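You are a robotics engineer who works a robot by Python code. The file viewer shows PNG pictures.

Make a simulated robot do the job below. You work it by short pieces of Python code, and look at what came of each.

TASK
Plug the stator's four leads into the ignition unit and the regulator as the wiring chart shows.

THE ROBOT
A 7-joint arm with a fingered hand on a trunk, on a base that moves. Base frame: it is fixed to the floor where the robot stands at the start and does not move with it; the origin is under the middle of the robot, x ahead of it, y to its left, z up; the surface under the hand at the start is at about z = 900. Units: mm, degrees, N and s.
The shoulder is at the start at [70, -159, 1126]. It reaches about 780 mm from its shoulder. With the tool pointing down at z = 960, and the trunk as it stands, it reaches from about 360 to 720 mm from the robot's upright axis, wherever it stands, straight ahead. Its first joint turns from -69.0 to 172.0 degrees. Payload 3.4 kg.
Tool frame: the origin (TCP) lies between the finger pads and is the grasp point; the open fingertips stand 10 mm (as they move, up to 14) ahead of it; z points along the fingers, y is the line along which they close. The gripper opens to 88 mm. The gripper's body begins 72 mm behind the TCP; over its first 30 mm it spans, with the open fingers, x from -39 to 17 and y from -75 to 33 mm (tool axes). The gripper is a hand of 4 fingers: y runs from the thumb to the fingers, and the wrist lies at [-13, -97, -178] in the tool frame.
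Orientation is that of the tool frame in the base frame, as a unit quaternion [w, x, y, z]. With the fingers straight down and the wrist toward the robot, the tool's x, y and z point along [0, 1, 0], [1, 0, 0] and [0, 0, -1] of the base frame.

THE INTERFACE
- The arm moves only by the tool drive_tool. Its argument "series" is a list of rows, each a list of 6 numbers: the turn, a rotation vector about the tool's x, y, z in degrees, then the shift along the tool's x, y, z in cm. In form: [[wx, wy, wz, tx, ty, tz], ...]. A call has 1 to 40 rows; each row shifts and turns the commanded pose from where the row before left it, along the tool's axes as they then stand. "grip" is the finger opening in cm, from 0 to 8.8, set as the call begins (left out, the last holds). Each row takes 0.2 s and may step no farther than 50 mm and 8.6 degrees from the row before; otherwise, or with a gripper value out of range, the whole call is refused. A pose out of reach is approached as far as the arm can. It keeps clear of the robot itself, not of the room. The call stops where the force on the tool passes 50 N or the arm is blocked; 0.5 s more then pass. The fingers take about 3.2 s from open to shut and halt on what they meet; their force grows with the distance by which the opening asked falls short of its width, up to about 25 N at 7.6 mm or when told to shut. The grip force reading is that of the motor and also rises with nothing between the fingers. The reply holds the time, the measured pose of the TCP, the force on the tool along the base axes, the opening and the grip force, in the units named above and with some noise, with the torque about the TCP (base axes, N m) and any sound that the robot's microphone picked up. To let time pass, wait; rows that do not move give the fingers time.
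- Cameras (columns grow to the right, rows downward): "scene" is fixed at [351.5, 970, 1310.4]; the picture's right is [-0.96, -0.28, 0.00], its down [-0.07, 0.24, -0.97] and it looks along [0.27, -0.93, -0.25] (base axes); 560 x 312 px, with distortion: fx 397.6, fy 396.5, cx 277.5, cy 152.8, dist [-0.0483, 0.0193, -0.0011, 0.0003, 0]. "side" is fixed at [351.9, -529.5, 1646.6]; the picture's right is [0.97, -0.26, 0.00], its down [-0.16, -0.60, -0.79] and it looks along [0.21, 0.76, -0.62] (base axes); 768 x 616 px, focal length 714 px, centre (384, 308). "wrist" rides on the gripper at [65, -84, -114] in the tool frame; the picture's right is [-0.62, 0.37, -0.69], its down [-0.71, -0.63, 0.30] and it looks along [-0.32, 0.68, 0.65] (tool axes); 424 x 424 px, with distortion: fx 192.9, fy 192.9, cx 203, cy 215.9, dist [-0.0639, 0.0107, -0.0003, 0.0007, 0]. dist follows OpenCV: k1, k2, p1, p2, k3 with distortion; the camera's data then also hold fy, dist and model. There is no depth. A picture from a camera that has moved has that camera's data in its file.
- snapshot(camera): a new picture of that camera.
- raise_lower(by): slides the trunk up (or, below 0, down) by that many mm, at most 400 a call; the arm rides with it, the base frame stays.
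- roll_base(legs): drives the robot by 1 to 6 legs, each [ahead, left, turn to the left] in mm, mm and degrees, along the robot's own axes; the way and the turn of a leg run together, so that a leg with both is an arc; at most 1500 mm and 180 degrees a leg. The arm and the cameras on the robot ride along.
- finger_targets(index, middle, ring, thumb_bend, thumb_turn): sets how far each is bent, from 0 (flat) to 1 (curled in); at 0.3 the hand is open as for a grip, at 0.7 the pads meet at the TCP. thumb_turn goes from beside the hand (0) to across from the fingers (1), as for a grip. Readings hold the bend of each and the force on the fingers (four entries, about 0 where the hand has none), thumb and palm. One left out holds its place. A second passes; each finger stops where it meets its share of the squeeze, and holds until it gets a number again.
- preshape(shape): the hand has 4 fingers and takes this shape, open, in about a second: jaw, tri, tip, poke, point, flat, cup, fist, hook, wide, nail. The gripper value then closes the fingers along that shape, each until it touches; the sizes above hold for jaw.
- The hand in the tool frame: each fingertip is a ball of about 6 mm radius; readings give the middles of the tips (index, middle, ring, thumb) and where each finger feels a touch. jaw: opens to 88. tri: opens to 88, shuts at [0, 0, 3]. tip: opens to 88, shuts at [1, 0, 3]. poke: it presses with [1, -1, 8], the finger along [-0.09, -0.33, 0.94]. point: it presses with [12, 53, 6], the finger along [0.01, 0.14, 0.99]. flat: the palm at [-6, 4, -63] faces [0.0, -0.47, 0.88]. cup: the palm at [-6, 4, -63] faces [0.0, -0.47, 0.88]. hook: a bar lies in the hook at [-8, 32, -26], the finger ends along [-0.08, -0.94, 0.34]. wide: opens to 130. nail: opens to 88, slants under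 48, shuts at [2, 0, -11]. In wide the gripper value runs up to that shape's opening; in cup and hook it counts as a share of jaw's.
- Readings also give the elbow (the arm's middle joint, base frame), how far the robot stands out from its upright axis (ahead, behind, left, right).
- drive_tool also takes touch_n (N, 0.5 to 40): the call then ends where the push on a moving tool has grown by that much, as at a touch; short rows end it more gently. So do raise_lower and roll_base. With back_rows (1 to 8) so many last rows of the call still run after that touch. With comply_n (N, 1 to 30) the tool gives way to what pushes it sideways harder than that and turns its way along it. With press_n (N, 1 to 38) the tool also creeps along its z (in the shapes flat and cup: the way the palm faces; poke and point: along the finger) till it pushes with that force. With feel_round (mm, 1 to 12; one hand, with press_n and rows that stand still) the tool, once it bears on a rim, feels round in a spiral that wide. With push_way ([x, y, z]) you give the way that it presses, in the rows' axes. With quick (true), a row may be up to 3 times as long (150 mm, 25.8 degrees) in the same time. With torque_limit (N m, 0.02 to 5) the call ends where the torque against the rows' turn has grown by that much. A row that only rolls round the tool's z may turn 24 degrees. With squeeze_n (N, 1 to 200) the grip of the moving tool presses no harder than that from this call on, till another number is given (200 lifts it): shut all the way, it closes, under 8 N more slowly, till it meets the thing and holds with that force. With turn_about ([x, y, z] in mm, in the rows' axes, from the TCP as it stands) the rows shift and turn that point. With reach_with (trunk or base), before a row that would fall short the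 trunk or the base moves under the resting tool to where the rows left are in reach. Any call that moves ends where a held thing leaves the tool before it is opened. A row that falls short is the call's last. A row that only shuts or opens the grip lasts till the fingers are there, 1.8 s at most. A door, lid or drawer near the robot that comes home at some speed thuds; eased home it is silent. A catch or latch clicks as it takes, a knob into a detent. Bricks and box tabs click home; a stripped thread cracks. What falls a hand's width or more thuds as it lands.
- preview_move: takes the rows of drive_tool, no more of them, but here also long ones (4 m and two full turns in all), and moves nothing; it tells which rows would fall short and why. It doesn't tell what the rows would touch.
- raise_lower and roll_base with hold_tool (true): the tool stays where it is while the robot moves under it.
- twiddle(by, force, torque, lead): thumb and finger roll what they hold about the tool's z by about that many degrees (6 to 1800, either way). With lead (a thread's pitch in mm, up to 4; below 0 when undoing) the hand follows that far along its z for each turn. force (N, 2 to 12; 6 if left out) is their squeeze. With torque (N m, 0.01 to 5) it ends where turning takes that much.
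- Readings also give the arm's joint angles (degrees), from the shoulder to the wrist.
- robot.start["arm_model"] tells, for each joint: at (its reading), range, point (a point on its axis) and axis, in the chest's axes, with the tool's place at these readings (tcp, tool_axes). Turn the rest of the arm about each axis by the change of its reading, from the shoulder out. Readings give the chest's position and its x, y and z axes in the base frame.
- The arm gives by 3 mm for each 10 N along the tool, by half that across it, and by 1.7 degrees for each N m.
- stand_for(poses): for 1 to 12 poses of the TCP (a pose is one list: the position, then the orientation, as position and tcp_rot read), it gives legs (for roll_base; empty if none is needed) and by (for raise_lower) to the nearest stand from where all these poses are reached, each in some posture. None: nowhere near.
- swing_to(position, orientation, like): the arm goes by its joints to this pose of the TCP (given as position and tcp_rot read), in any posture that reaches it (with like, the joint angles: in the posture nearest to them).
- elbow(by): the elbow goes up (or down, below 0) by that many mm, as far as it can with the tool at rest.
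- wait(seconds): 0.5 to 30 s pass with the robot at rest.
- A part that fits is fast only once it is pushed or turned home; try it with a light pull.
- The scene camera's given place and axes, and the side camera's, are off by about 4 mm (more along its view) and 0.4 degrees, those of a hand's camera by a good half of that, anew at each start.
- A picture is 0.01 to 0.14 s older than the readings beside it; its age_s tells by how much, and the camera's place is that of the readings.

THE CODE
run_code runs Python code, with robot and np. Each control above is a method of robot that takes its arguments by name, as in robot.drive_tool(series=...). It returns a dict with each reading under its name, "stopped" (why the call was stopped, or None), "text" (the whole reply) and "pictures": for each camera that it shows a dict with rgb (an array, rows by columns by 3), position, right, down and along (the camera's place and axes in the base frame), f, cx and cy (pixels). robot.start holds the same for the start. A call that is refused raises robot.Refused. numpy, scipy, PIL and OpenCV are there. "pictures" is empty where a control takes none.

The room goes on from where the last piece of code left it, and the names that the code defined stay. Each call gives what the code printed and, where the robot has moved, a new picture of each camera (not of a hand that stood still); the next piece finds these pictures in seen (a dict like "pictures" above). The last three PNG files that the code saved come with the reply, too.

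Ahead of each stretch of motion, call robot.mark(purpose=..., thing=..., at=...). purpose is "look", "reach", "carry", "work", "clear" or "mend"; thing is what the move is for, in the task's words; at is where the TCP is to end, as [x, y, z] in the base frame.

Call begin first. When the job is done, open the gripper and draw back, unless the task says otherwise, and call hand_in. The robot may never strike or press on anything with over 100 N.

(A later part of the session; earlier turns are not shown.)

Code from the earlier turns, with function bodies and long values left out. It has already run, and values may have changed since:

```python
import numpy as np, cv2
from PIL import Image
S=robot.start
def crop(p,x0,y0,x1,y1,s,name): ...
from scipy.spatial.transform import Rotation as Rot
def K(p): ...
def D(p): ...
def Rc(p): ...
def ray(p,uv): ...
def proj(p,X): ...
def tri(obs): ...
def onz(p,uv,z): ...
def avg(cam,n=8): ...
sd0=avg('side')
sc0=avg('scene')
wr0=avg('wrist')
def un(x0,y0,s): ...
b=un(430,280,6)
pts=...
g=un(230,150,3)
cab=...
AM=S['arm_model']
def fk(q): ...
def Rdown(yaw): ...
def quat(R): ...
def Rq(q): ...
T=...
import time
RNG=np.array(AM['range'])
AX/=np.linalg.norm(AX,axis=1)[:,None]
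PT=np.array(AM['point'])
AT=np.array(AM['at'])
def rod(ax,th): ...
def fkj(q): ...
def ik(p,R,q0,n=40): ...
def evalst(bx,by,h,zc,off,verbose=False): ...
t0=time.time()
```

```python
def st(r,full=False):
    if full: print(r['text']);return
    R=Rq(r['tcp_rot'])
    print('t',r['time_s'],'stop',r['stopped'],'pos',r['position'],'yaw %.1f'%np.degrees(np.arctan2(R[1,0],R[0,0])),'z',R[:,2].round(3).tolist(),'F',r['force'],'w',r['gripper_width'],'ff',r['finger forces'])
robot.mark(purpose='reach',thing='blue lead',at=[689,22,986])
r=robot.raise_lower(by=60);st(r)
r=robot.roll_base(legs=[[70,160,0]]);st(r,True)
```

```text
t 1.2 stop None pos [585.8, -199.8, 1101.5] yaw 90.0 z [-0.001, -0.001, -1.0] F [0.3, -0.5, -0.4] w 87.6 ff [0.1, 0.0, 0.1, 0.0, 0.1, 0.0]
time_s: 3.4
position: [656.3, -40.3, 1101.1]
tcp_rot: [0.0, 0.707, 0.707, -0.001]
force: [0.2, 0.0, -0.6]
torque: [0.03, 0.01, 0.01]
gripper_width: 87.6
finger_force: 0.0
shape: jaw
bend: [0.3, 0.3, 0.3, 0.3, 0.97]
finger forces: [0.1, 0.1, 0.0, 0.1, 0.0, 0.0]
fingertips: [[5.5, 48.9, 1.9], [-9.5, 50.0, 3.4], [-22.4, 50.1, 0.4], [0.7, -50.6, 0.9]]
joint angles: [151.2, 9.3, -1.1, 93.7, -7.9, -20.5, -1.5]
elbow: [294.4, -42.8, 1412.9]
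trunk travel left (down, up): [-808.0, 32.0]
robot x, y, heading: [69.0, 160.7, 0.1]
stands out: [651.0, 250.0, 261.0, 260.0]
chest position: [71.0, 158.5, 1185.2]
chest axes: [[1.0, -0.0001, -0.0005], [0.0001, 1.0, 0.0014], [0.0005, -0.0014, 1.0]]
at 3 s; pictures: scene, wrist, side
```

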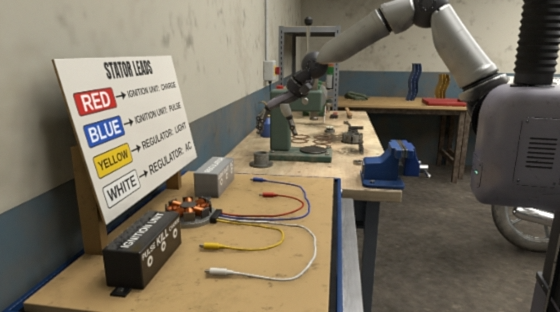

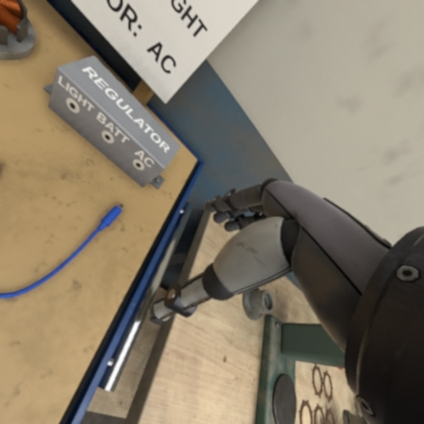

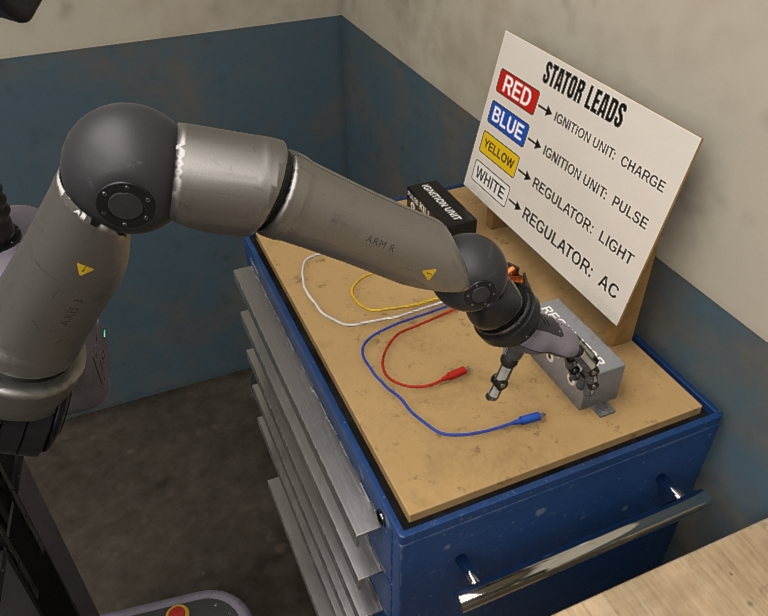

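```python
sd1=avg('side');wr1=avg('wrist');sc1=avg('scene')
for z in (200,250,300,350,400):
    print(z,[ (onz(sd1,uv,z)-[70,160,0]).round().tolist() for uv in [(249,612),(215,590),(133,603)]])
# drawer handle left ends
for uv in [(234,270),(240,313),(245,349),(251,385),(257,418),(268,480)]:
    o,d=ray(sd1,uv);print(uv,[(o+d*(y-o[1])/d[1]).round().tolist() for y in (520,540)])
crop(sd1,0,380,420,616,3,'a.png');crop(wr1,30,40,230,260,5,'b.png')
for s_ in [(90,450,20,1185,0),(85,430,25,1185,0),(80,400,30,1185,0),(100,470,15,1185,0)]:
    print(s_);evalst(*s_,verbose=True)
```

```text
200 [[212.0, 153.0, 200.0], [147.0, 223.0, 200.0], [-26.0, 239.0, 200.0]]
250 [[215.0, 124.0, 250.0], [151.0, 191.0, 250.0], [-15.0, 207.0, 250.0]]
300 [[217.0, 95.0, 300.0], [156.0, 160.0, 300.0], [-5.0, 174.0, 300.0]]
350 [[220.0, 66.0, 350.0], [161.0, 128.0, 350.0], [6.0, 142.0, 350.0]]
400 [[222.0, 36.0, 400.0], [165.0, 97.0, 400.0], [17.0, 110.0, 400.0]]
(234, 270) [[366.0, 520.0, 933.0], [366.0, 540.0, 919.0]]
(240, 313) [[364.0, 520.0, 837.0], [365.0, 540.0, 822.0]]
(245, 349) [[363.0, 520.0, 750.0], [363.0, 540.0, 733.0]]
(251, 385) [[364.0, 520.0, 655.0], [364.0, 540.0, 637.0]]
(257, 418) [[365.0, 520.0, 561.0], [365.0, 540.0, 540.0]]
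(268, 480) [[367.0, 520.0, 359.0], [368.0, 540.0, 335.0]]
(90, 450, 20, 1185, 0)
(689, 22, 986) [111.  16. -59.  67.  20. -41.  59.] 0.0 elbow [ 479.  315. 1264.] wr [ 673.  118. 1164.]
(668, 516, 1013) [123.  -8.  12.  63. -39. -82. 130.] 0.0 elbow [ 426.  452. 1312.] wr [ 642.  610. 1191.]
(644, 399, 986) [134.  -0.   3.  92. -45. -60. 131.] 0.0 elbow [ 414.  404. 1361.] wr [ 613.  492. 1164.]
(722, 140, 1013) [130.  20. -25.  72. -38. -49.  96.] 0.0 elbow [ 447.  299. 1333.] wr [ 696.  234. 1191.]
(628, 124, 986) [135.   7. -40. 103. -28. -22.  90.] 0.0 elbow [ 425.  348. 1365.] wr [ 593.  215. 1164.]
(596, 473, 986) [136.  -5.  14.  95. -45. -66. 141.] 0.0 elbow [ 399.  428. 1365.] wr [ 564.  565. 1164.]
(735, 44, 1013) [126.  36. -20.  55. -46. -53.  86.] 0.0 elbow [ 449.  228. 1295.] wr [ 709.  138. 1191.]
(689, 22, 1060) [133.  26. -41.  66. -24. -49.  78.] 0.0 elbow [ 436.  261. 1338.] wr [ 673.  118. 1238.]
(580, 520, 1070) [142.  -6.  22.  87. -39. -83. 140.] 0.0 elbow [ 375.  428. 1388.] wr [ 554.  614. 1248.]
(85, 430, 25, 1185, 0)
(689, 22, 986) [111.  19. -61.  71.  22. -40.  58.] 0.0 elbow [ 484.  318. 1267.] wr [ 673.  118. 1164.]
(668, 516, 1013) [123.  -8.   6.  63. -34. -80. 128.] 0.0 elbow [ 422.  458. 1312.] wr [ 642.  610. 1191.]
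(644, 399, 986) [135.  -1.  -3.  93. -39. -58. 129.] 0.0 elbow [ 410.  414. 1362.] wr [ 613.  492. 1164.]
(722, 140, 1013) [130.  19. -32.  75. -31. -47.  93.] 0.0 elbow [ 452.  311. 1335.] wr [ 696.  234. 1191.]
(628, 124, 986) [134.   7. -45. 105. -21. -20.  85.] 0.0 elbow [ 429.  356. 1363.] wr [ 593.  215. 1164.]
(596, 473, 986) [136.  -5.   9.  95. -40. -65. 139.] 0.0 elbow [ 395.  435. 1366.] wr [ 564.  565. 1164.]
(735, 44, 1013) [129.  36. -30.  59. -38. -50.  85.] 0.0 elbow [ 457.  237. 1304.] wr [ 709.  138. 1191.]
(689, 22, 1060) [132.  24. -51.  70. -14. -47.  74.] 0.0 elbow [ 447.  276. 1338.] wr [ 673.  118. 1238.]
(580, 520, 1070) [142.  -6.  17.  86. -36. -82. 139.] 0.0 elbow [ 372.  431. 1388.] wr [ 554.  614. 1248.]
(80, 400, 30, 1185, 0)
(689, 22, 986) [112.  19. -64.  75.  24. -39.  58.] 0.0 elbow [ 486.  318. 1271.] wr [ 673.  118. 1164.]
(668, 516, 1013) [121.  -8.  -1.  59. -27. -81. 126.] 0.0 elbow [ 417.  458. 1304.] wr [ 642.  610. 1191.]
(644, 399, 986) [134.  -2.  -7.  92. -34. -58. 127.] 0.0 elbow [ 407.  416. 1358.] wr [ 613.  492. 1164.]
(722, 140, 1013) [130.  18. -38.  78. -24. -45.  92.] 0.0 elbow [ 455.  317. 1337.] wr [ 696.  234. 1191.]
(628, 124, 986) [133.   7. -48. 108. -15. -20.  83.] 0.0 elbow [ 430.  359. 1361.] wr [ 593.  215. 1164.]
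(596, 473, 986) [135.  -6.   5.  93. -36. -65. 138.] 0.0 elbow [ 391.  434. 1362.] wr [ 564.  565. 1164.]
(735, 44, 1013) [130.  34. -38.  64. -31. -47.  84.] 0.0 elbow [ 464.  244. 1313.] wr [ 709.  138. 1191.]
(689, 22, 1060) [131.  22. -58.  74.  -5. -45.  70.] 0.0 elbow [ 454.  286. 1339.] wr [ 673.  118. 1238.]
(580, 520, 1070) [141.  -7.  12.  83. -32. -83. 138.] 0.0 elbow [ 370.  430. 1383.] wr [ 554.  614. 1248.]
(100, 470, 15, 1185, 0)
(689, 22, 986) [110.  14. -56.  65.  18. -42.  59.] 0.0 elbow [ 477.  313. 1263.] wr [ 673.  118. 1164.]
(668, 516, 1013) [123.  -8.  19.  65. -45. -82. 132.] 0.0 elbow [ 432.  446. 1314.] wr [ 642.  610. 1191.]
(644, 399, 986) [134.   0.   9.  93. -50. -62. 133.] 0.0 elbow [ 419.  394. 1361.] wr [ 613.  492. 1164.]
(722, 140, 1013) [130.  21. -17.  71. -46. -52.  98.] 0.0 elbow [ 443.  288. 1331.] wr [ 696.  234. 1191.]
(628, 124, 986) [136.   7. -36. 102. -35. -23.  94.] 0.0 elbow [ 422.  340. 1367.] wr [ 593.  215. 1164.]
(596, 473, 986) [136.  -5.  19.  96. -49. -67. 143.] 0.0 elbow [ 405.  422. 1366.] wr [ 564.  565. 1164.]
(735, 44, 1013) [124.  36. -11.  52. -51. -55.  86.] 0.0 elbow [ 445.  225. 1287.] wr [ 709.  138. 1191.]
(689, 22, 1060) [134.  27. -32.  64. -35. -52.  82.] 0.0 elbow [ 428.  247. 1336.] wr [ 673.  118. 1238.]
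(580, 520, 1070) [142.  -6.  28.  89. -42. -83. 141.] 0.0 elbow [ 380.  424. 1389.] wr [ 554.  614. 1248.]
at 3 s; pictures: a.png, b.png
```

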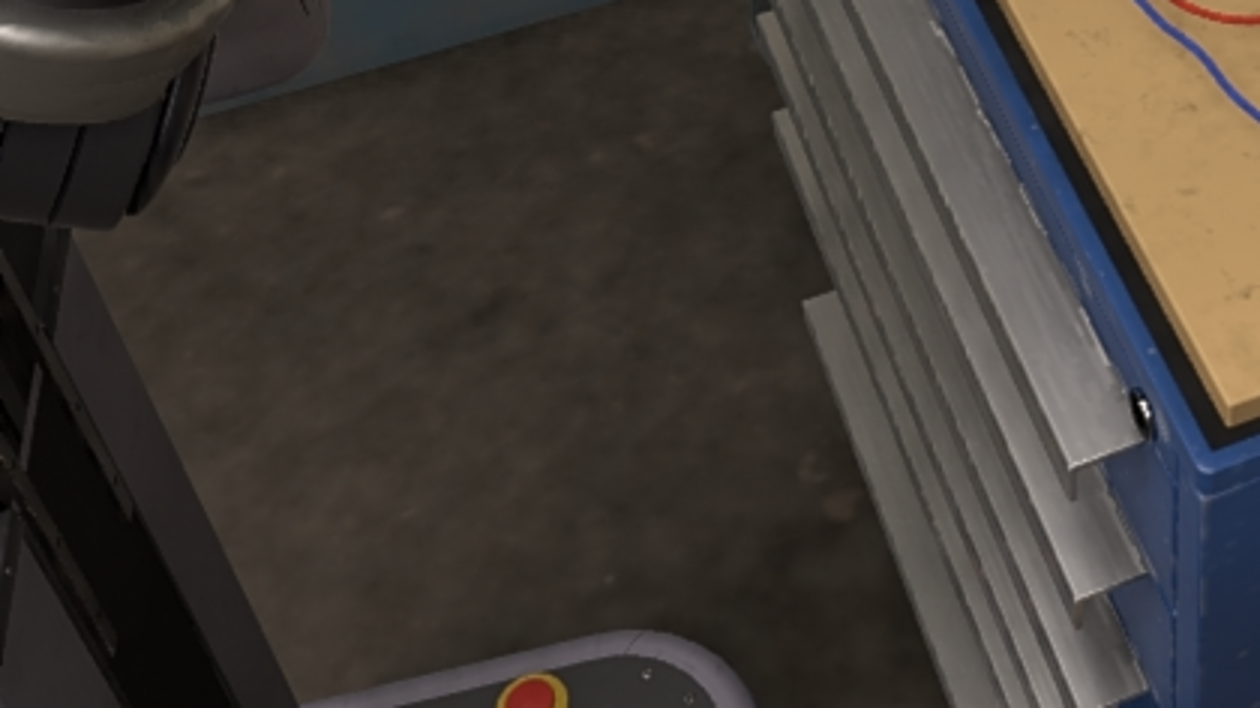

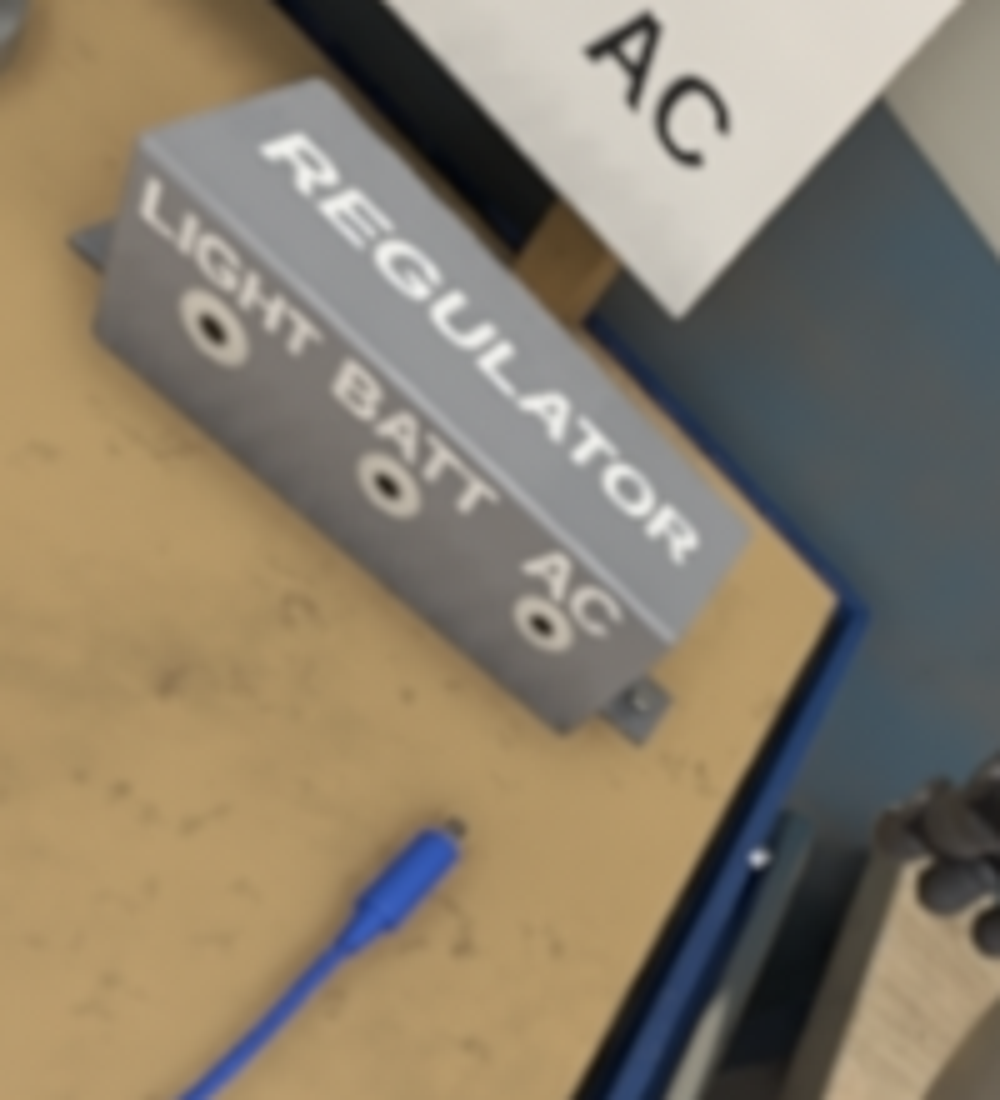

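```python
r=robot.roll_base(legs=[[66,254,25]],hold_tool=True);st(r,True)
```

```text
time_s: 9.3
position: [657.0, -42.2, 1101.2]
tcp_rot: [-0.001, 0.708, 0.707, 0.002]
force: [0.8, 0.3, -0.4]
torque: [-0.03, 0.0, 0.03]
gripper_width: 87.6
finger_force: 0.0
shape: jaw
bend: [0.3, 0.3, 0.3, 0.3, 0.97]
finger forces: [0.1, 0.0, 0.1, 0.0, 0.0, 0.0]
fingertips: [[5.5, 48.9, 1.9], [-9.5, 50.0, 3.4], [-22.4, 50.1, 0.4], [0.7, -50.6, 0.9]]
joint angles: [170.1, 45.0, -59.3, 67.3, 20.8, -43.3, -58.4]
elbow: [343.7, 130.2, 1357.7]
trunk travel left (down, up): [-808.0, 32.0]
robot x, y, heading: [82.5, 422.0, 24.6]
stands out: [386.0, 250.0, 262.0, 713.0]
chest position: [81.4, 417.6, 1185.8]
chest axes: [[0.9081, 0.4188, 0.0002], [-0.4188, 0.9081, 0.002], [0.0006, -0.0019, 1.0]]
at 9 s; pictures: scene, wrist, side
```

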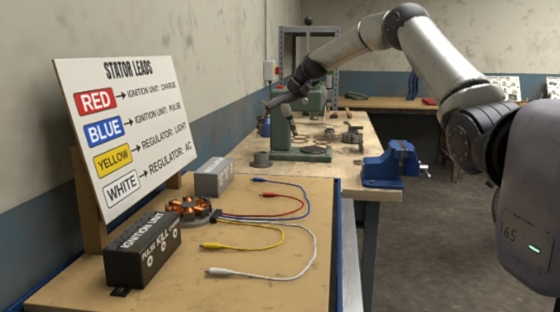

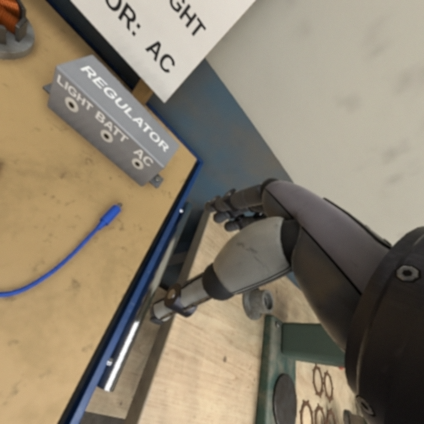

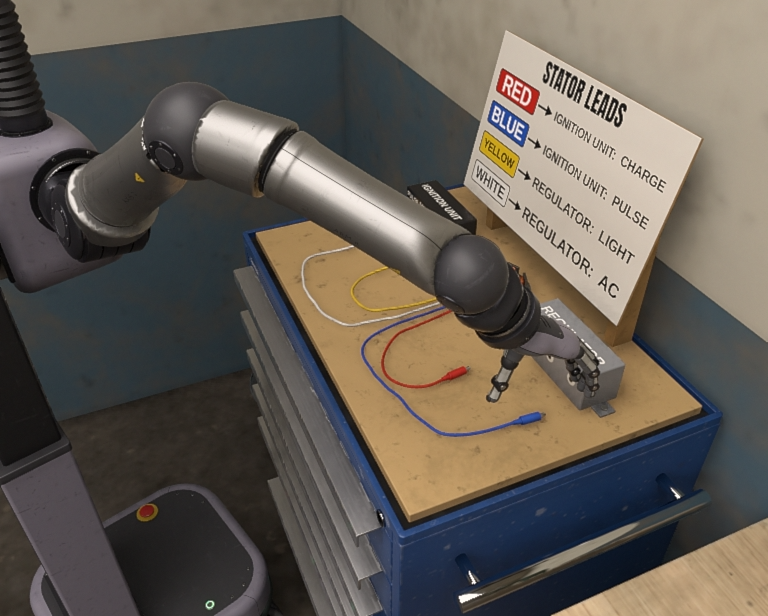

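```python
wr2=avg('wrist')
x=robot.snapshot(camera='wrist');print(x.keys(),x['text'])
last=r
def rows_to(p0,R0,way,step=30,astep=7.5,ease=True):
    # way: list of (p,R) ; returns rows along a smooth path
    from scipy.interpolate import PchipInterpolator
    from scipy.spatial.transform import Slerp
    Ps=np.array([p0]+[w[0] for w in way],float);Rs=Rot.from_matrix([R0]+[w[1] for w in way])
    cost=[max(np.linalg.norm(Ps[i+1]-Ps[i])/step,np.degrees((Rs[i].inv()*Rs[i+1]).magnitude())/astep,1e-3) for i in range(len(way))]
    s=np.r_[0,np.cumsum(cost)];f=PchipInterpolator(s,Ps);sl=Slerp(s,Rs)
    n=int(np.ceil(s[-1]))
    w=np.ones(n)
    if ease and n>=2: w=np.r_[0.5,np.ones(n-1),0.6,0.25]
    ts=np.minimum(np.cumsum(w)/w.sum()*s[-1],s[-1])
    rows=[];p=Ps[0];R=R0
    for t in ts:
        pn=f(t);Rn=sl(t).as_matrix()
        rows.append([float(v) for v in np.r_[np.degrees(Rot.from_matrix(R.T@Rn).as_rotvec()),R.T@(pn-p)/10]]);p=pn;R=Rn
    return rows
def cur(): return np.array(last['position'],float),Rq(last['tcp_rot'])
def go(way,step=30,astep=7.5,ease=True,frm=None,**kw):
    global last
    p,R=frm if frm is not None else cur()
    last=robot.drive_tool(series=rows_to(p,R,way,step,astep,ease),**kw);st(last);return last
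print(robot.preview_move(series=rows_to(*cur(),[((686,20,1030),Rdown(2))]))['text'])
last=robot.preshape(shape='tri');st(last,True)
r=go([((686,20,1030),Rdown(2))],grip=2.8);st(r,True)
```

```text
dict_keys(['stopped', 'text', 'taken', 'pictures']) taken
every row is in reach
fingertips at the last pose, as now bent (base frame): [[692.0, -28.0, 1029.0], [678.0, -29.0, 1028.0], [664.0, -30.0, 1031.0], [683.0, 71.0, 1030.0]]
time_s: 10.2
position: [656.9, -42.5, 1101.0]
tcp_rot: [-0.001, 0.708, 0.707, 0.002]
force: [0.5, 0.4, 0.2]
torque: [-0.01, -0.01, -0.01]
gripper_width: 86.6
finger_force: 0.1
shape: tri
bend: [0.31, 0.3, 0.92, 0.3, 0.97]
finger forces: [0.0, 0.0, 0.1, 0.0, 0.1, 0.0]
fingertips: [[7.0, 48.9, 2.8], [-7.2, 49.7, 3.1], [-20.9, -6.0, -42.4], [0.7, -50.6, 0.9]]
joint angles: [170.1, 45.0, -59.4, 67.3, 20.8, -43.3, -58.5]
elbow: [341.7, 129.9, 1359.7]
trunk travel left (down, up): [-808.0, 32.0]
robot x, y, heading: [82.5, 421.9, 24.6]
stands out: [386.0, 250.0, 262.0, 707.0]
chest position: [81.6, 417.5, 1185.8]
chest axes: [[0.9081, 0.4188, 0.0001], [-0.4188, 0.9081, 0.0021], [0.0008, -0.0019, 1.0]]
t 14.3 stop None pos [684.4, 21.0, 1029.9] yaw 1.8 z [-0.0, 0.004, -1.0] F [1.1, -0.8, -0.6] w 30.0 ff [0.0, 0.0, 0.1, 0.0, 0.0, 0.1]
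time_s: 14.3
position: [684.4, 21.0, 1029.9]
tcp_rot: [-0.002, 1.0, 0.016, 0.0]
force: [1.1, -0.8, -0.6]
torque: [0.0, -0.04, 0.02]
gripper_width: 30.0
finger_force: 0.1
shape: tri
bend: [0.58, 0.58, 0.95, 0.55, 1.0]
finger forces: [0.0, 0.0, 0.1, 0.0, 0.0, 0.1]
fingertips: [[7.1, 19.8, 2.8], [-7.6, 20.8, 3.1], [-20.4, -5.6, -46.4], [-0.4, -21.8, 1.9]]
joint angles: [105.6, 11.0, -76.9, 72.6, 45.4, -50.4, 43.8]
elbow: [481.1, 342.6, 1249.0]
joints allow a turn about the tool's z of: [40.0, -140.0]
trunk travel left (down, up): [-808.0, 32.0]
robot x, y, heading: [82.5, 421.9, 24.6]
stands out: [502.0, 249.0, 262.0, 663.0]
chest position: [81.8, 417.8, 1186.4]
chest axes: [[0.9081, 0.4188, -0.0007], [-0.4188, 0.9081, 0.0016], [0.0013, -0.0011, 1.0]]
at 14 s; pictures: scene, wrist, side
```

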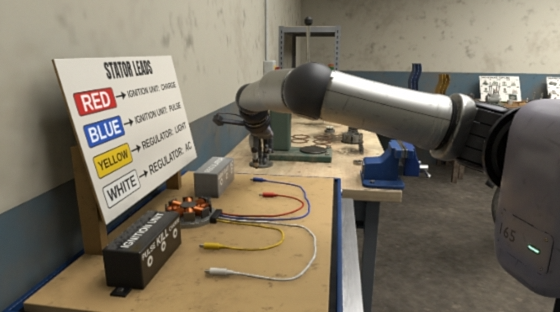

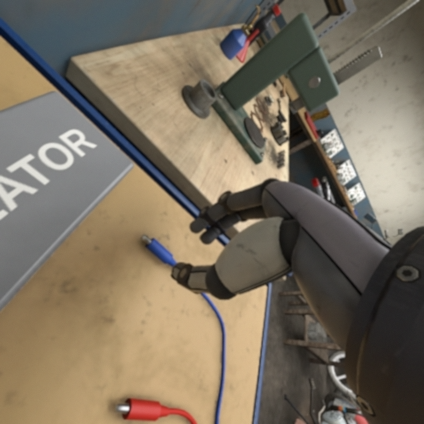

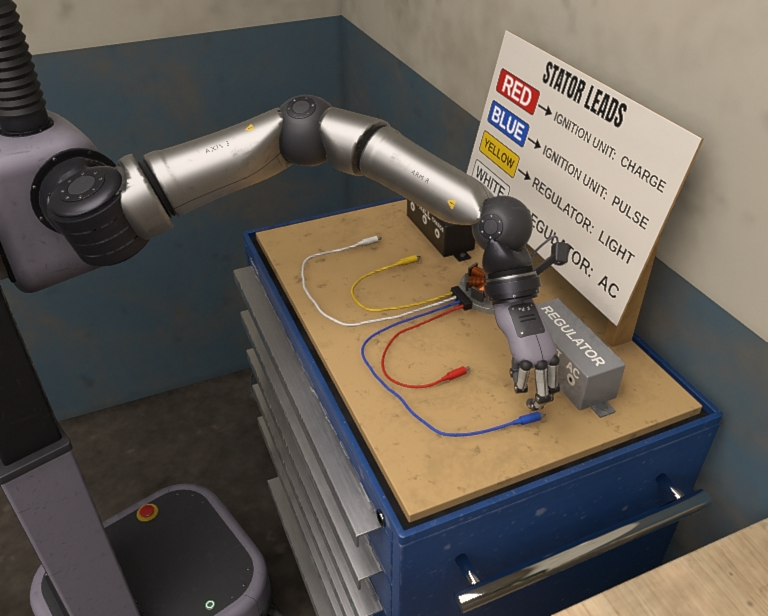

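```python
wr3=avg('wrist');sd3=avg('side');sc3=avg('scene')
CP=np.array([65,-84,-114.])
# camera mount as implied by readings
def mount(p,r):
    R=Rq(r['tcp_rot']);return R.T@(p['position']-np.array(r['position'])),Rc(p)@R
print(mount(r['pictures']['wrist'],r) if r['pictures'] else None,mount(S['pictures']['wrist'],S))
ps=[robot.snapshot(camera='wrist')['pictures']['wrist'] for i in range(6)]
for q in ps: print(q['position'],q['along']*100,q['right']*100)
def mark(p,pts,x0,y0,x1,y1,s,name,rad=None):
    im=np.array(Image.fromarray(p['rgb']).crop((x0,y0,x1,y1)).resize(((x1-x0)*s,(y1-y0)*s),Image.BICUBIC))
    for i,X in enumerate(pts):
        u,v=proj(p,X);c_=(int((u-x0+.5)*s),int((v-y0+.5)*s))
        cv2.drawMarker(im,c_,(0,255,0),cv2.MARKER_CROSS,8,1)
        if rad is not None and rad[i]: cv2.circle(im,c_,int(s*rad[i]*p['f']/((np.array(X)-p['position'])@p['along'])),(0,255,0),1)
    if name: Image.fromarray(im).save(name)
    return im
p,R=cur();tips=[p+R@np.array(t) for t in last['fingertips']]
P=tips+[(710.45,23.5,981),(675.9,21.8,981.5),(648.6,130.2,982),(614.7,120.7,982)]
mark(wr3,P,100,190,280,424,5,'a.png',[6]*4+[0]*4)
mark(sd3,P,490,340,600,440,10,'b.png',[6]*4+[0]*4)
mark(sc3,P,220,120,300,205,12,'c.png',[6]*4+[0]*4)
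```

```text
None (array([  64.07,  -84.3 , -115.38]), array([[-0.62,  0.37, -0.69],
       [-0.71, -0.63,  0.31],
       [-0.32,  0.68,  0.66]]))
[ 747.5  106.8 1144. ] [-30.31 -69.13 -65.59] [-60.5  -39.22  69.3 ]
[ 747.5  106.8 1144. ] [-30.31 -69.13 -65.59] [-60.5  -39.22  69.3 ]
[ 747.5  106.8 1144. ] [-30.31 -69.13 -65.59] [-60.5  -39.22  69.3 ]
[ 747.5  106.8 1144. ] [-30.31 -69.13 -65.59] [-60.5  -39.22  69.3 ]
[ 747.5  106.8 1144. ] [-30.31 -69.13 -65.59] [-60.5  -39.22  69.3 ]
[ 747.5  106.8 1144. ] [-30.31 -69.13 -65.59] [-60.5  -39.22  69.3 ]
at 14 s; pictures: a.png, b.png, c.png
```

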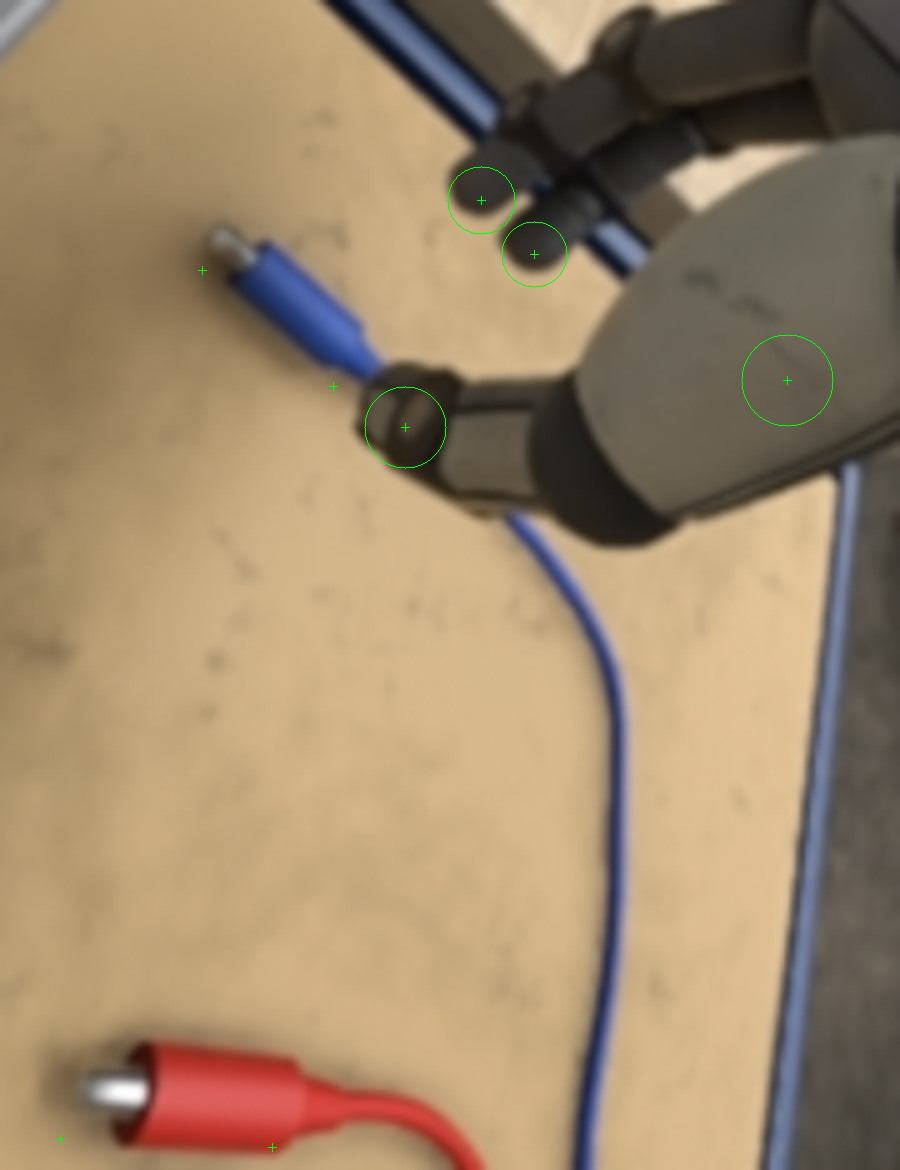

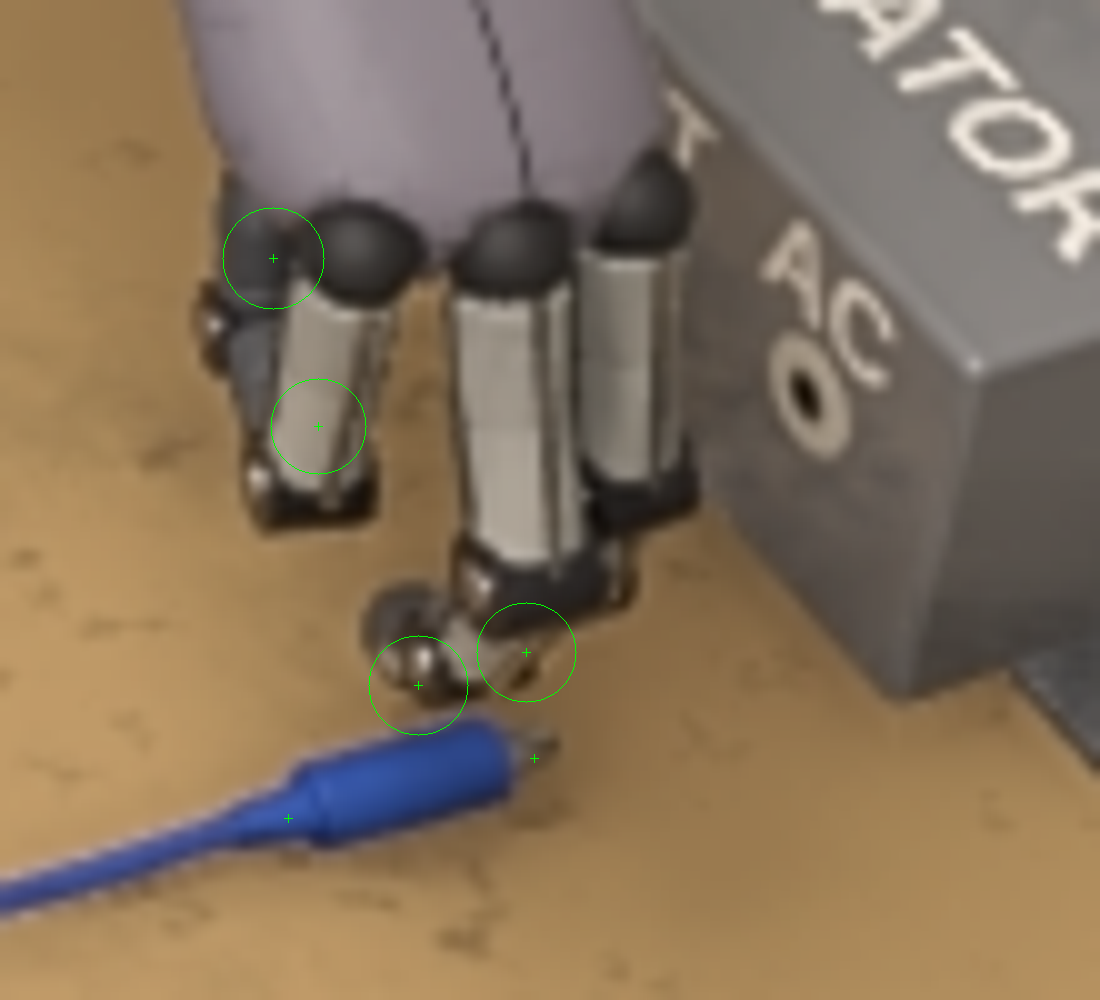

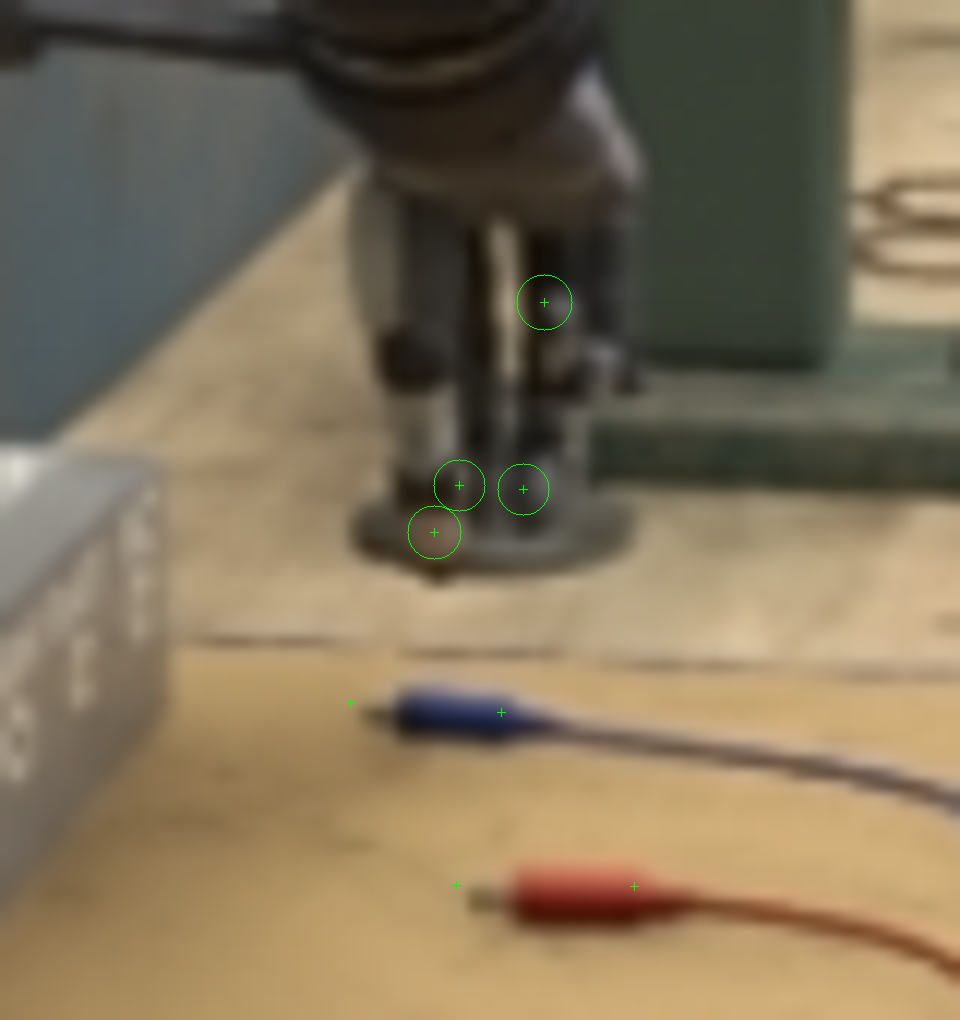

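```python
from scipy.optimize import least_squares
V={'sd':('side',sd0),'sc':('scene',sc0),'w0':('wrist',wr0),'w1':('wrist',wr1),'w2':('wrist',wr2),'w3':('wrist',wr3)}
OBS=[]  # (view, name, uv, sigma)
for k,(u,v) in pts.items():
    if k.split('_')[0] in('white','yel','red','blue'): continue
    OBS+= [('sd',k,u,0.5),('sc',k,v,0.6)]
f0=un(0,0,6);f1=un(30,40,5);f3=un(100,190,5)
for k,uv in dict(AC=(614,42),reg_top_fr=(785,37),reg_top_br=(924,33),reg_bot_fr=(667,298),B_br=(1083,385),tab1=(783,368),tab2=(830,345)).items(): OBS.append(('w0',k,f0(*uv),0.6))
for k,uv in dict(LIGHT=(213,327),BATT=(388,485),AC=(542,624),reg_top_fl=(140,140),reg_top_bl=(320,76),reg_top_fr=(673,641),reg_top_br=(752,535),reg_bot_fl=(92,330),reg_bot_fr=(565,738),B_br=(838,596),tab1=(640,745),tab2=(673,705)).items(): OBS.append(('w1',k,f1(*uv),0.6))
OBS+=[('sd','tab1',b(1024,826),.6),('sd','tab2',b(1113,786),.6),('sd','B_br',g(1415,770),.6)]
s3=un(490,340,10);c3=un(220,120,12)
OBS+=[('sd','bluec',s3(408,782),.4),('sc','bluec',c3(456,716),.4),('w3','bluec',f3(298,303),.5),('w1','bluec',f1(412,876),.6),('w0','bluec',f0(405,294),.7),
      ('sd','redc',b(164,556),.4),('sc','redc',c3(581,899),.4),('w3','redc',f3(216,1100),.7)]
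FIX=[('w3',tips[0],f3(481,182),.4),('w3',tips[1],f3(533,237),.4),('sd',tips[1],s3(410,632),.7)]
CAL={k:np.zeros(6) for k in('side','scene','wrist')}
def corr(p,d):
    q=dict(p);R=Rc(p);q['position']=p['position']+R.T@d[:3];R2=Rot.from_rotvec(np.radians(d[3:])).as_matrix()@R
    q['right'],q['down'],q['along']=R2;return q
SOCK=['PULSE','KILL','CHARGE','LIGHT','BATT','AC']
def BA(zprior=None,show=True):
    global PTS,ZB,VC
    names=sorted({o[1] for o in OBS});ix={n:i for i,n in enumerate(names)}
    X0=np.array([tri([(corr(V[v][1],CAL[V[v][0]]),uv) for v,n2,uv,s in OBS if n2==n])[0] for n in names])
    wv=[v for v in V if V[v][0]=='wrist'];cams=list(CAL)
    G={v:[o for o in OBS if o[0]==v] for v in V}
    GI={v:(np.array([ix[o[1]] for o in G[v]]),np.array([o[2] for o in G[v]]),np.array([o[3] for o in G[v]])) for v in V if G[v]}
    onb=[ix[n] for n in names if n.startswith('B_')];so=[ix[n] for n in SOCK]
    def unpack(x):
        cal={c_:x[6*i:6*i+6] for i,c_ in enumerate(cams)};w={v:x[18+6*i:24+6*i] for i,v in enumerate(wv)}
        k=18+6*len(wv);return cal,w,x[k],x[k+1:].reshape(-1,3)
    def res(x):
        cal,w,zb,X=unpack(x);r=[]
        C={v:corr(V[v][1],cal[V[v][0]]+(w[v] if v in w else 0)) for v in V}
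        for v,(I,U,Sg) in GI.items(): r.append(((proj(C[v],X[I])-U)/Sg[:,None]).ravel())
        for v,P,uv,s in FIX: r.append((proj(corr(V[v][1],cal[V[v][0]]),P)-uv)/s)
        for c_ in cams: r.append(cal[c_]/(np.array([3,3,6,.3,.3,.3])*(0.6 if c_=='wrist' else 1)))
        for v in wv: r.append(w[v]/np.array([.3,.3,.3,.05,.05,.05]))
        r.append((X[onb,2]-zb)/0.1);r.append((X[so,2]-X[so,2].mean())/0.1)
        if zprior: r.append([(zb-zprior[0])/zprior[1]])
        return np.concatenate(r)
    x0=np.r_[np.concatenate([CAL[c_] for c_ in cams]),np.zeros(6*len(wv)),980,X0.ravel()]
    s=least_squares(res,x0,loss='soft_l1',f_scale=2,max_nfev=25)
    cal,w,ZB,X=unpack(s.x);CAL.update(cal);PTS={n:X[ix[n]] for n in names}
    VC={v:corr(V[v][1],cal[V[v][0]]+(w[v] if v in w else 0)) for v in V}
    if show:
        print('rms',np.sqrt(np.mean(s.fun**2)),'zb',ZB,CAL)
        for n in names:
            if not n.startswith('B_'): print(n,PTS[n])
BA()
```

```text
rms 0.4472964850539074 zb 975.727687045784 {'side': array([ 0.12,  2.49, -5.35,  0.13,  0.04, -0.  ]), 'scene': array([ 0.13, -1.68,  7.06, -0.13,  0.1 ,  0.06]), 'wrist': array([0.06, 3.05, 2.26, 0.04, 0.03, 0.07])}
AC [ 753.18   41.25 1010.32]
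BATT [ 746.2    88.77 1010.32]
CHARGE [ 698.64  417.16 1010.32]
KILL [ 691.91  464.85 1010.31]
LIGHT [ 739.45  136.53 1010.32]
PULSE [ 684.91  512.68 1010.32]
bluec [690.36  16.23 982.35]
ign_bot_fl [682.59 536.94 979.49]
ign_bot_fr [703.43 393.41 978.52]
ign_top_bl [ 737.78  545.07 1037.54]
ign_top_fl [ 681.48  536.11 1038.14]
ign_top_fr [ 703.58  392.69 1036.53]
redc [628.08 118.84 982.84]
reg_bot_fl [736.87 161.7  978.72]
reg_bot_fr [758.23  15.47 979.51]
reg_top_bl [ 792.91  169.98 1038.09]
reg_top_br [ 814.29   24.18 1037.21]
reg_top_fl [ 736.17  160.63 1037.2 ]
reg_top_fr [ 758.9    16.37 1036.24]
tab1 [778.98  -1.93 977.77]
tab2 [800.21   0.83 980.07]
at 14 s; pictures: none, as the robot has not moved
```

```python
def rect(p,z,x0,x1,y0,y1,res=1.0):
    xs=np.arange(x0,x1,res);ys=np.arange(y1,y0,-res)
    XX,YY=np.meshgrid(xs,ys);P=np.c_[XX.ravel(),YY.ravel(),np.full(XX.size,z)]
    Xc=(P-p['position'])@Rc(p).T;n=Xc[:,:2]/Xc[:,2:];r2=(n**2).sum(1);k1,k2,p1,p2,_=D(p)
    rad=1+k1*r2+k2*r2**2
    xd=n[:,0]*rad+2*p1*n[:,0]*n[:,1]+p2*(r2+2*n[:,0]**2);yd=n[:,1]*rad+p1*(r2+2*n[:,1]**2)+2*p2*n[:,0]*n[:,1]
    u=xd*p['f']+p['cx'];v=yd*p.get('fy',p['f'])+p['cy'];bad=(Xc[:,2]<=0)|(r2>4);u[bad]=-99
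    return cv2.remap(p['rgb'],u.reshape(XX.shape).astype(np.float32),v.reshape(XX.shape).astype(np.float32),cv2.INTER_CUBIC)
def boardmask(im):
    f=im.astype(float)+1;rg=f[...,1]/f[...,0];bg=f[...,2]/f[...,0]
    return (rg>0.72)&(rg<0.9)&(bg>0.42)&(bg<0.7)&(f[...,0]>110)
def hp(im):
    g_=np.log(im.astype(np.float32).sum(2)+10);return cv2.GaussianBlur(g_,(0,0),1.3)-cv2.GaussianBlur(g_,(0,0),4)
def texmatch(v,ref='sd',thr=0.72,grid=40):
    x0,x1,y0,y1=400,920,-80,600
    A=rect(VC[ref],ZB,x0,x1,y0,y1);B=rect(VC[v],ZB,x0,x1,y0,y1);m=boardmask(A)&boardmask(B);ha,hb=hp(A),hp(B);out=[]
    h=14;s=5
    for i in range(30,A.shape[0]-30,grid//2):
        for j in range(30,A.shape[1]-30,grid//2):
            if m[i-h-6:i+h+6,j-h-6:j+h+6].mean()<0.995: continue
            cc=cv2.matchTemplate(hb[i-h-s:i+h+s+1,j-h-s:j+h+s+1],ha[i-h:i+h+1,j-h:j+h+1],cv2.TM_CCOEFF_NORMED)
            a_,b_=np.unravel_index(cc.argmax(),cc.shape)
            if cc.max()<thr or min(a_,b_)==0 or max(a_,b_)==2*s: continue
            pk=lambda l,c_,r:0.5*(l-r)/(l-2*c_+r)
            di=a_-s+pk(*cc[a_-1:a_+2,b_]);dj=b_-s+pk(*cc[a_,b_-1:b_+2])
            out.append((cc.max(),i,j,di,dj))
    out.sort(reverse=True);keep=[]
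    for o in out:
        if all(max(abs(o[1]-k[1]),abs(o[2]-k[2]))>=grid for k in keep) and len(keep)<12: keep.append(o)
    for cc,i,j,di,dj in keep:
        n='B_%d_%d'%(i,j)
        if not any(o[0]==ref and o[1]==n for o in OBS): OBS.append((ref,n,tuple(proj(VC[ref],[x0+j,y1-i,ZB])),.25))
        OBS.append((v,n,tuple(proj(VC[v],[x0+j+dj,y1-i-di,ZB])),.3))
    print(v,len(keep),[(x0+k[2],y1-k[1],round(float(k[4]),1),round(float(-k[3]),1)) for k in keep])
for v in ['w0','w1','w2','w3','sc']: texmatch(v)
V={k:v for k,v in V.items() if any(o[0]==k for o in OBS)}
BA()
def top(p,z,cx,cy,h=40,s=8,ln=None):
    im=rect(p,z,cx-h,cx+h,cy-h/2,cy+h/2,1/s).copy()
    if ln is not None:
        c_,yaw=ln;d=np.array([np.cos(np.radians(yaw)),np.sin(np.radians(yaw))]);n=np.array([-d[1],d[0]])
        f=lambda q:(int((q[0]-cx+h)*s),int((cy+h/2-q[1])*s));c_=np.array(c_[:2])
        cv2.polylines(im,[np.array([f(c_+d*a_+n*b_) for a_,b_ in[(13,6.5),(13,-6.5),(-13,-6.5),(-13,6.5)]])],True,(0,255,0),1)
        cv2.line(im,f(c_-35*d),f(c_+30*d),(0,255,0),1)
    return im
zc=PTS['bluec'][2]
Image.fromarray(np.vstack([np.hstack([top(VC[v],zc,690,16,ln=(PTS['bluec'],2)) for v in vs]) for vs in(['sd','w3'],['w1','w0'])]+[np.hstack([top(VC[v],zc,628,119,ln=(PTS['redc'],13.7)) for v in ['sd','w3']])])).save('a.png')
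```

```text
w0 4 [(670, -30, 1.1, 0.1), (710, -10, 1.1, -0.1), (850, 10, 1.3, 0.6), (750, -10, 0.8, -0.5)]
w1 7 [(670, 90, 0.1, -1.0), (730, 70, -0.1, -0.9), (670, 50, 0.0, -1.0), (630, 50, 0.2, -1.0), (710, 130, -0.3, -1.3), (670, -30, 0.3, -0.3), (750, -10, -0.1, -0.4)]
w2 7 [(670, 90, -0.0, -1.7), (710, 70, -0.2, -1.7), (710, 130, -0.4, -1.9), (670, 50, 0.1, -1.6), (670, -30, 0.2, -0.8), (630, 50, 0.2, -1.6), (750, -10, -0.0, -1.1)]
w3 6 [(670, 70, 0.1, 0.1), (670, 110, 0.0, 0.4), (630, 70, -0.1, 0.1), (590, 70, -0.8, -0.0), (710, 90, 0.3, 0.3), (730, 50, 0.6, -0.0)]
sc 12 [(590, 530, 1.2, -2.6), (630, 510, 1.4, -2.6), (550, 510, 1.4, -2.1), (650, 330, 0.9, -1.9), (650, 550, 1.3, -2.9), (510, 370, 1.2, -0.5), (650, 470, 1.1, -2.6), (610, 310, 0.3, 0.2), (510, 490, 1.7, -1.6), (610, 350, 1.2, -2.3), (690, 350, 1.0, -2.2), (450, 450, 1.7, -0.5)]
rms 0.4169773607059725 zb 976.0110056348353 {'side': array([ 0.28,  2.75, -3.21,  0.15, -0.01,  0.08]), 'scene': array([ 1.32, -3.7 ,  6.35, -0.05,  0.21,  0.32]), 'wrist': array([ 0.19,  3.15,  3.1 , -0.04,  0.1 , -0.02])}
AC [ 753.94   41.42 1009.89]
BATT [ 747.     88.79 1009.9 ]
CHARGE [ 699.16  416.04 1009.89]
KILL [ 692.41  463.65 1009.88]
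LIGHT [ 740.24  136.57 1009.89]
PULSE [ 685.39  511.46 1009.89]
bluec [690.79  15.96 982.54]
ign_bot_fl [683.08 535.75 978.68]
ign_bot_fr [703.95 392.37 978.05]
ign_top_bl [ 738.4   544.21 1036.73]
ign_top_fl [ 682.05  534.84 1037.47]
ign_top_fr [ 704.12  391.62 1036.11]
redc [628.77 117.79 983.  ]
reg_bot_fl [737.57 161.66 978.52]
reg_bot_fr [758.94  15.61 979.2 ]
reg_top_bl [ 793.6   169.96 1037.83]
reg_top_br [ 814.92   24.27 1036.93]
reg_top_fl [ 736.81  160.52 1037.04]
reg_top_fr [ 759.52   16.4  1035.97]
tab1 [779.76  -1.73 977.36]
tab2 [800.98   1.03 979.69]
at 14 s; pictures: a.png
```

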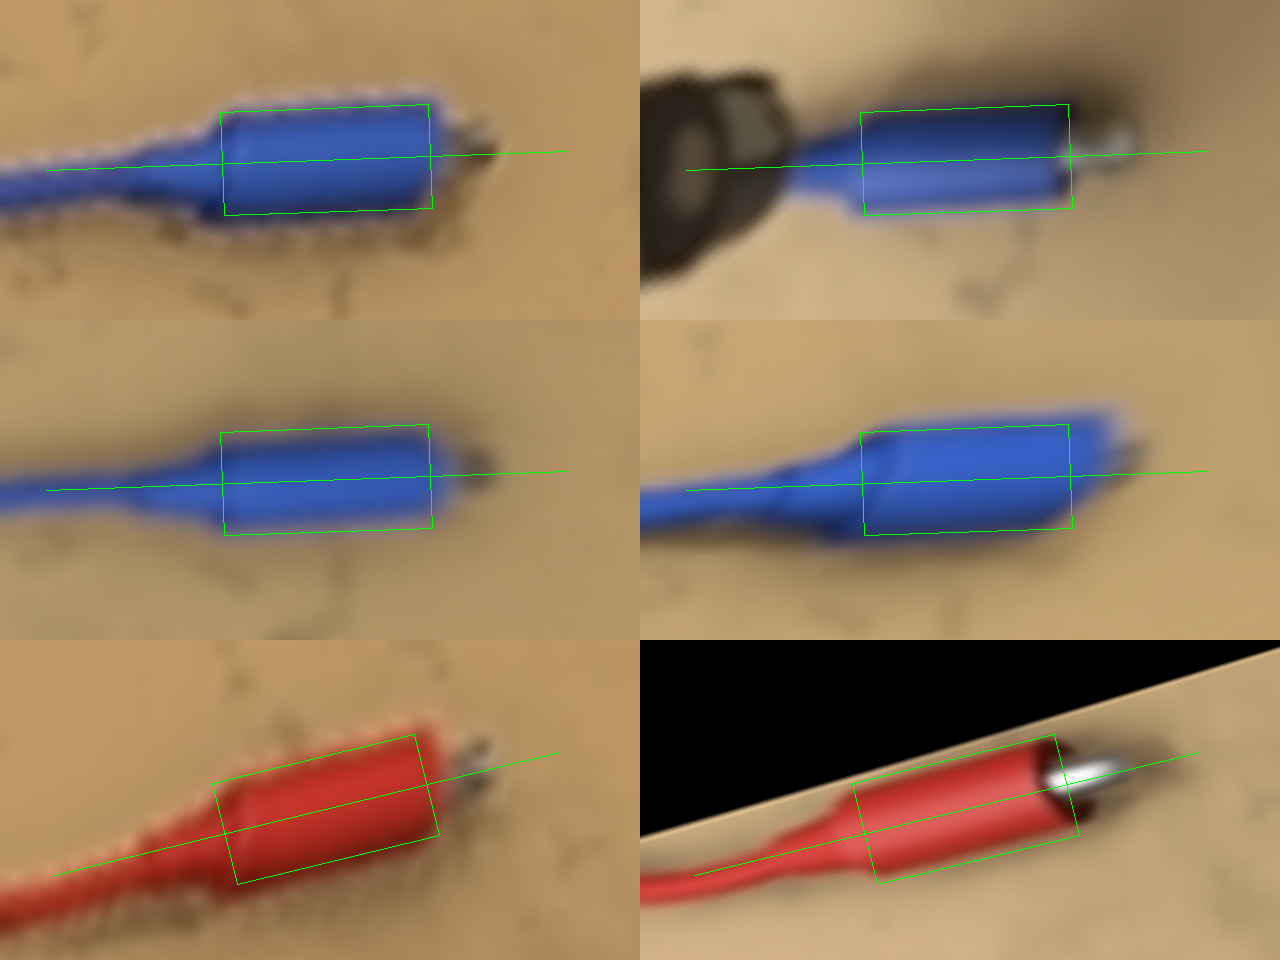

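```python
def uvec(yaw): return np.array([np.cos(np.radians(yaw)),np.sin(np.radians(yaw)),0])
def graspT(c_,yaw,z,back=3.5):
    p=np.array([c_[0],c_[1],z])-back*uvec(yaw)-0.7*uvec(yaw+90);return p,Rdown(yaw)
gp,gR=graspT(PTS['bluec'],2.3,990)
robot.mark(purpose='reach',thing="blue lead's plug",at=[float(gp[0]),float(gp[1]),986])
r=go([(gp,gR)],step=14,grip=2.2);print(gp,r['fingertips'])
def cal(cam,n=6): return corr(avg(cam,n),CAL[cam])
wr4=avg('wrist');w=corr(wr4,CAL['wrist'])
def tipsW(): 
    p,R=cur();return [p+R@np.array(t) for t in last['fingertips']]
print(np.array(tipsW()))
mark(w,tipsW()+[PTS['bluec']+k*uvec(2.3) for k in(-13,13,22)],140,190,250,300,8,'a.png',[6]*4+[0]*3);
```

```text
t 15.8 stop None pos [689.2, 14.1, 991.5] yaw 2.5 z [0.0, -0.004, -1.0] F [-0.6, 0.1, 0.0] w 21.3 ff [0.1, 0.0, 0.0, 0.1, 0.0, 0.1]
[687.33  15.12 990.  ] [[6.4, 16.9, 3.3], [-6.8, 16.9, 3.2], [-21.6, -5.9, -47.1], [-0.6, -17.3, 2.5]]
[[ 696.34   -2.52  988.27]
 [ 683.15   -3.1   988.37]
 [ 667.36   19.23 1038.58]
 [ 687.84   31.35  988.93]]
at 16 s; pictures: scene, wrist, side, a.png
```

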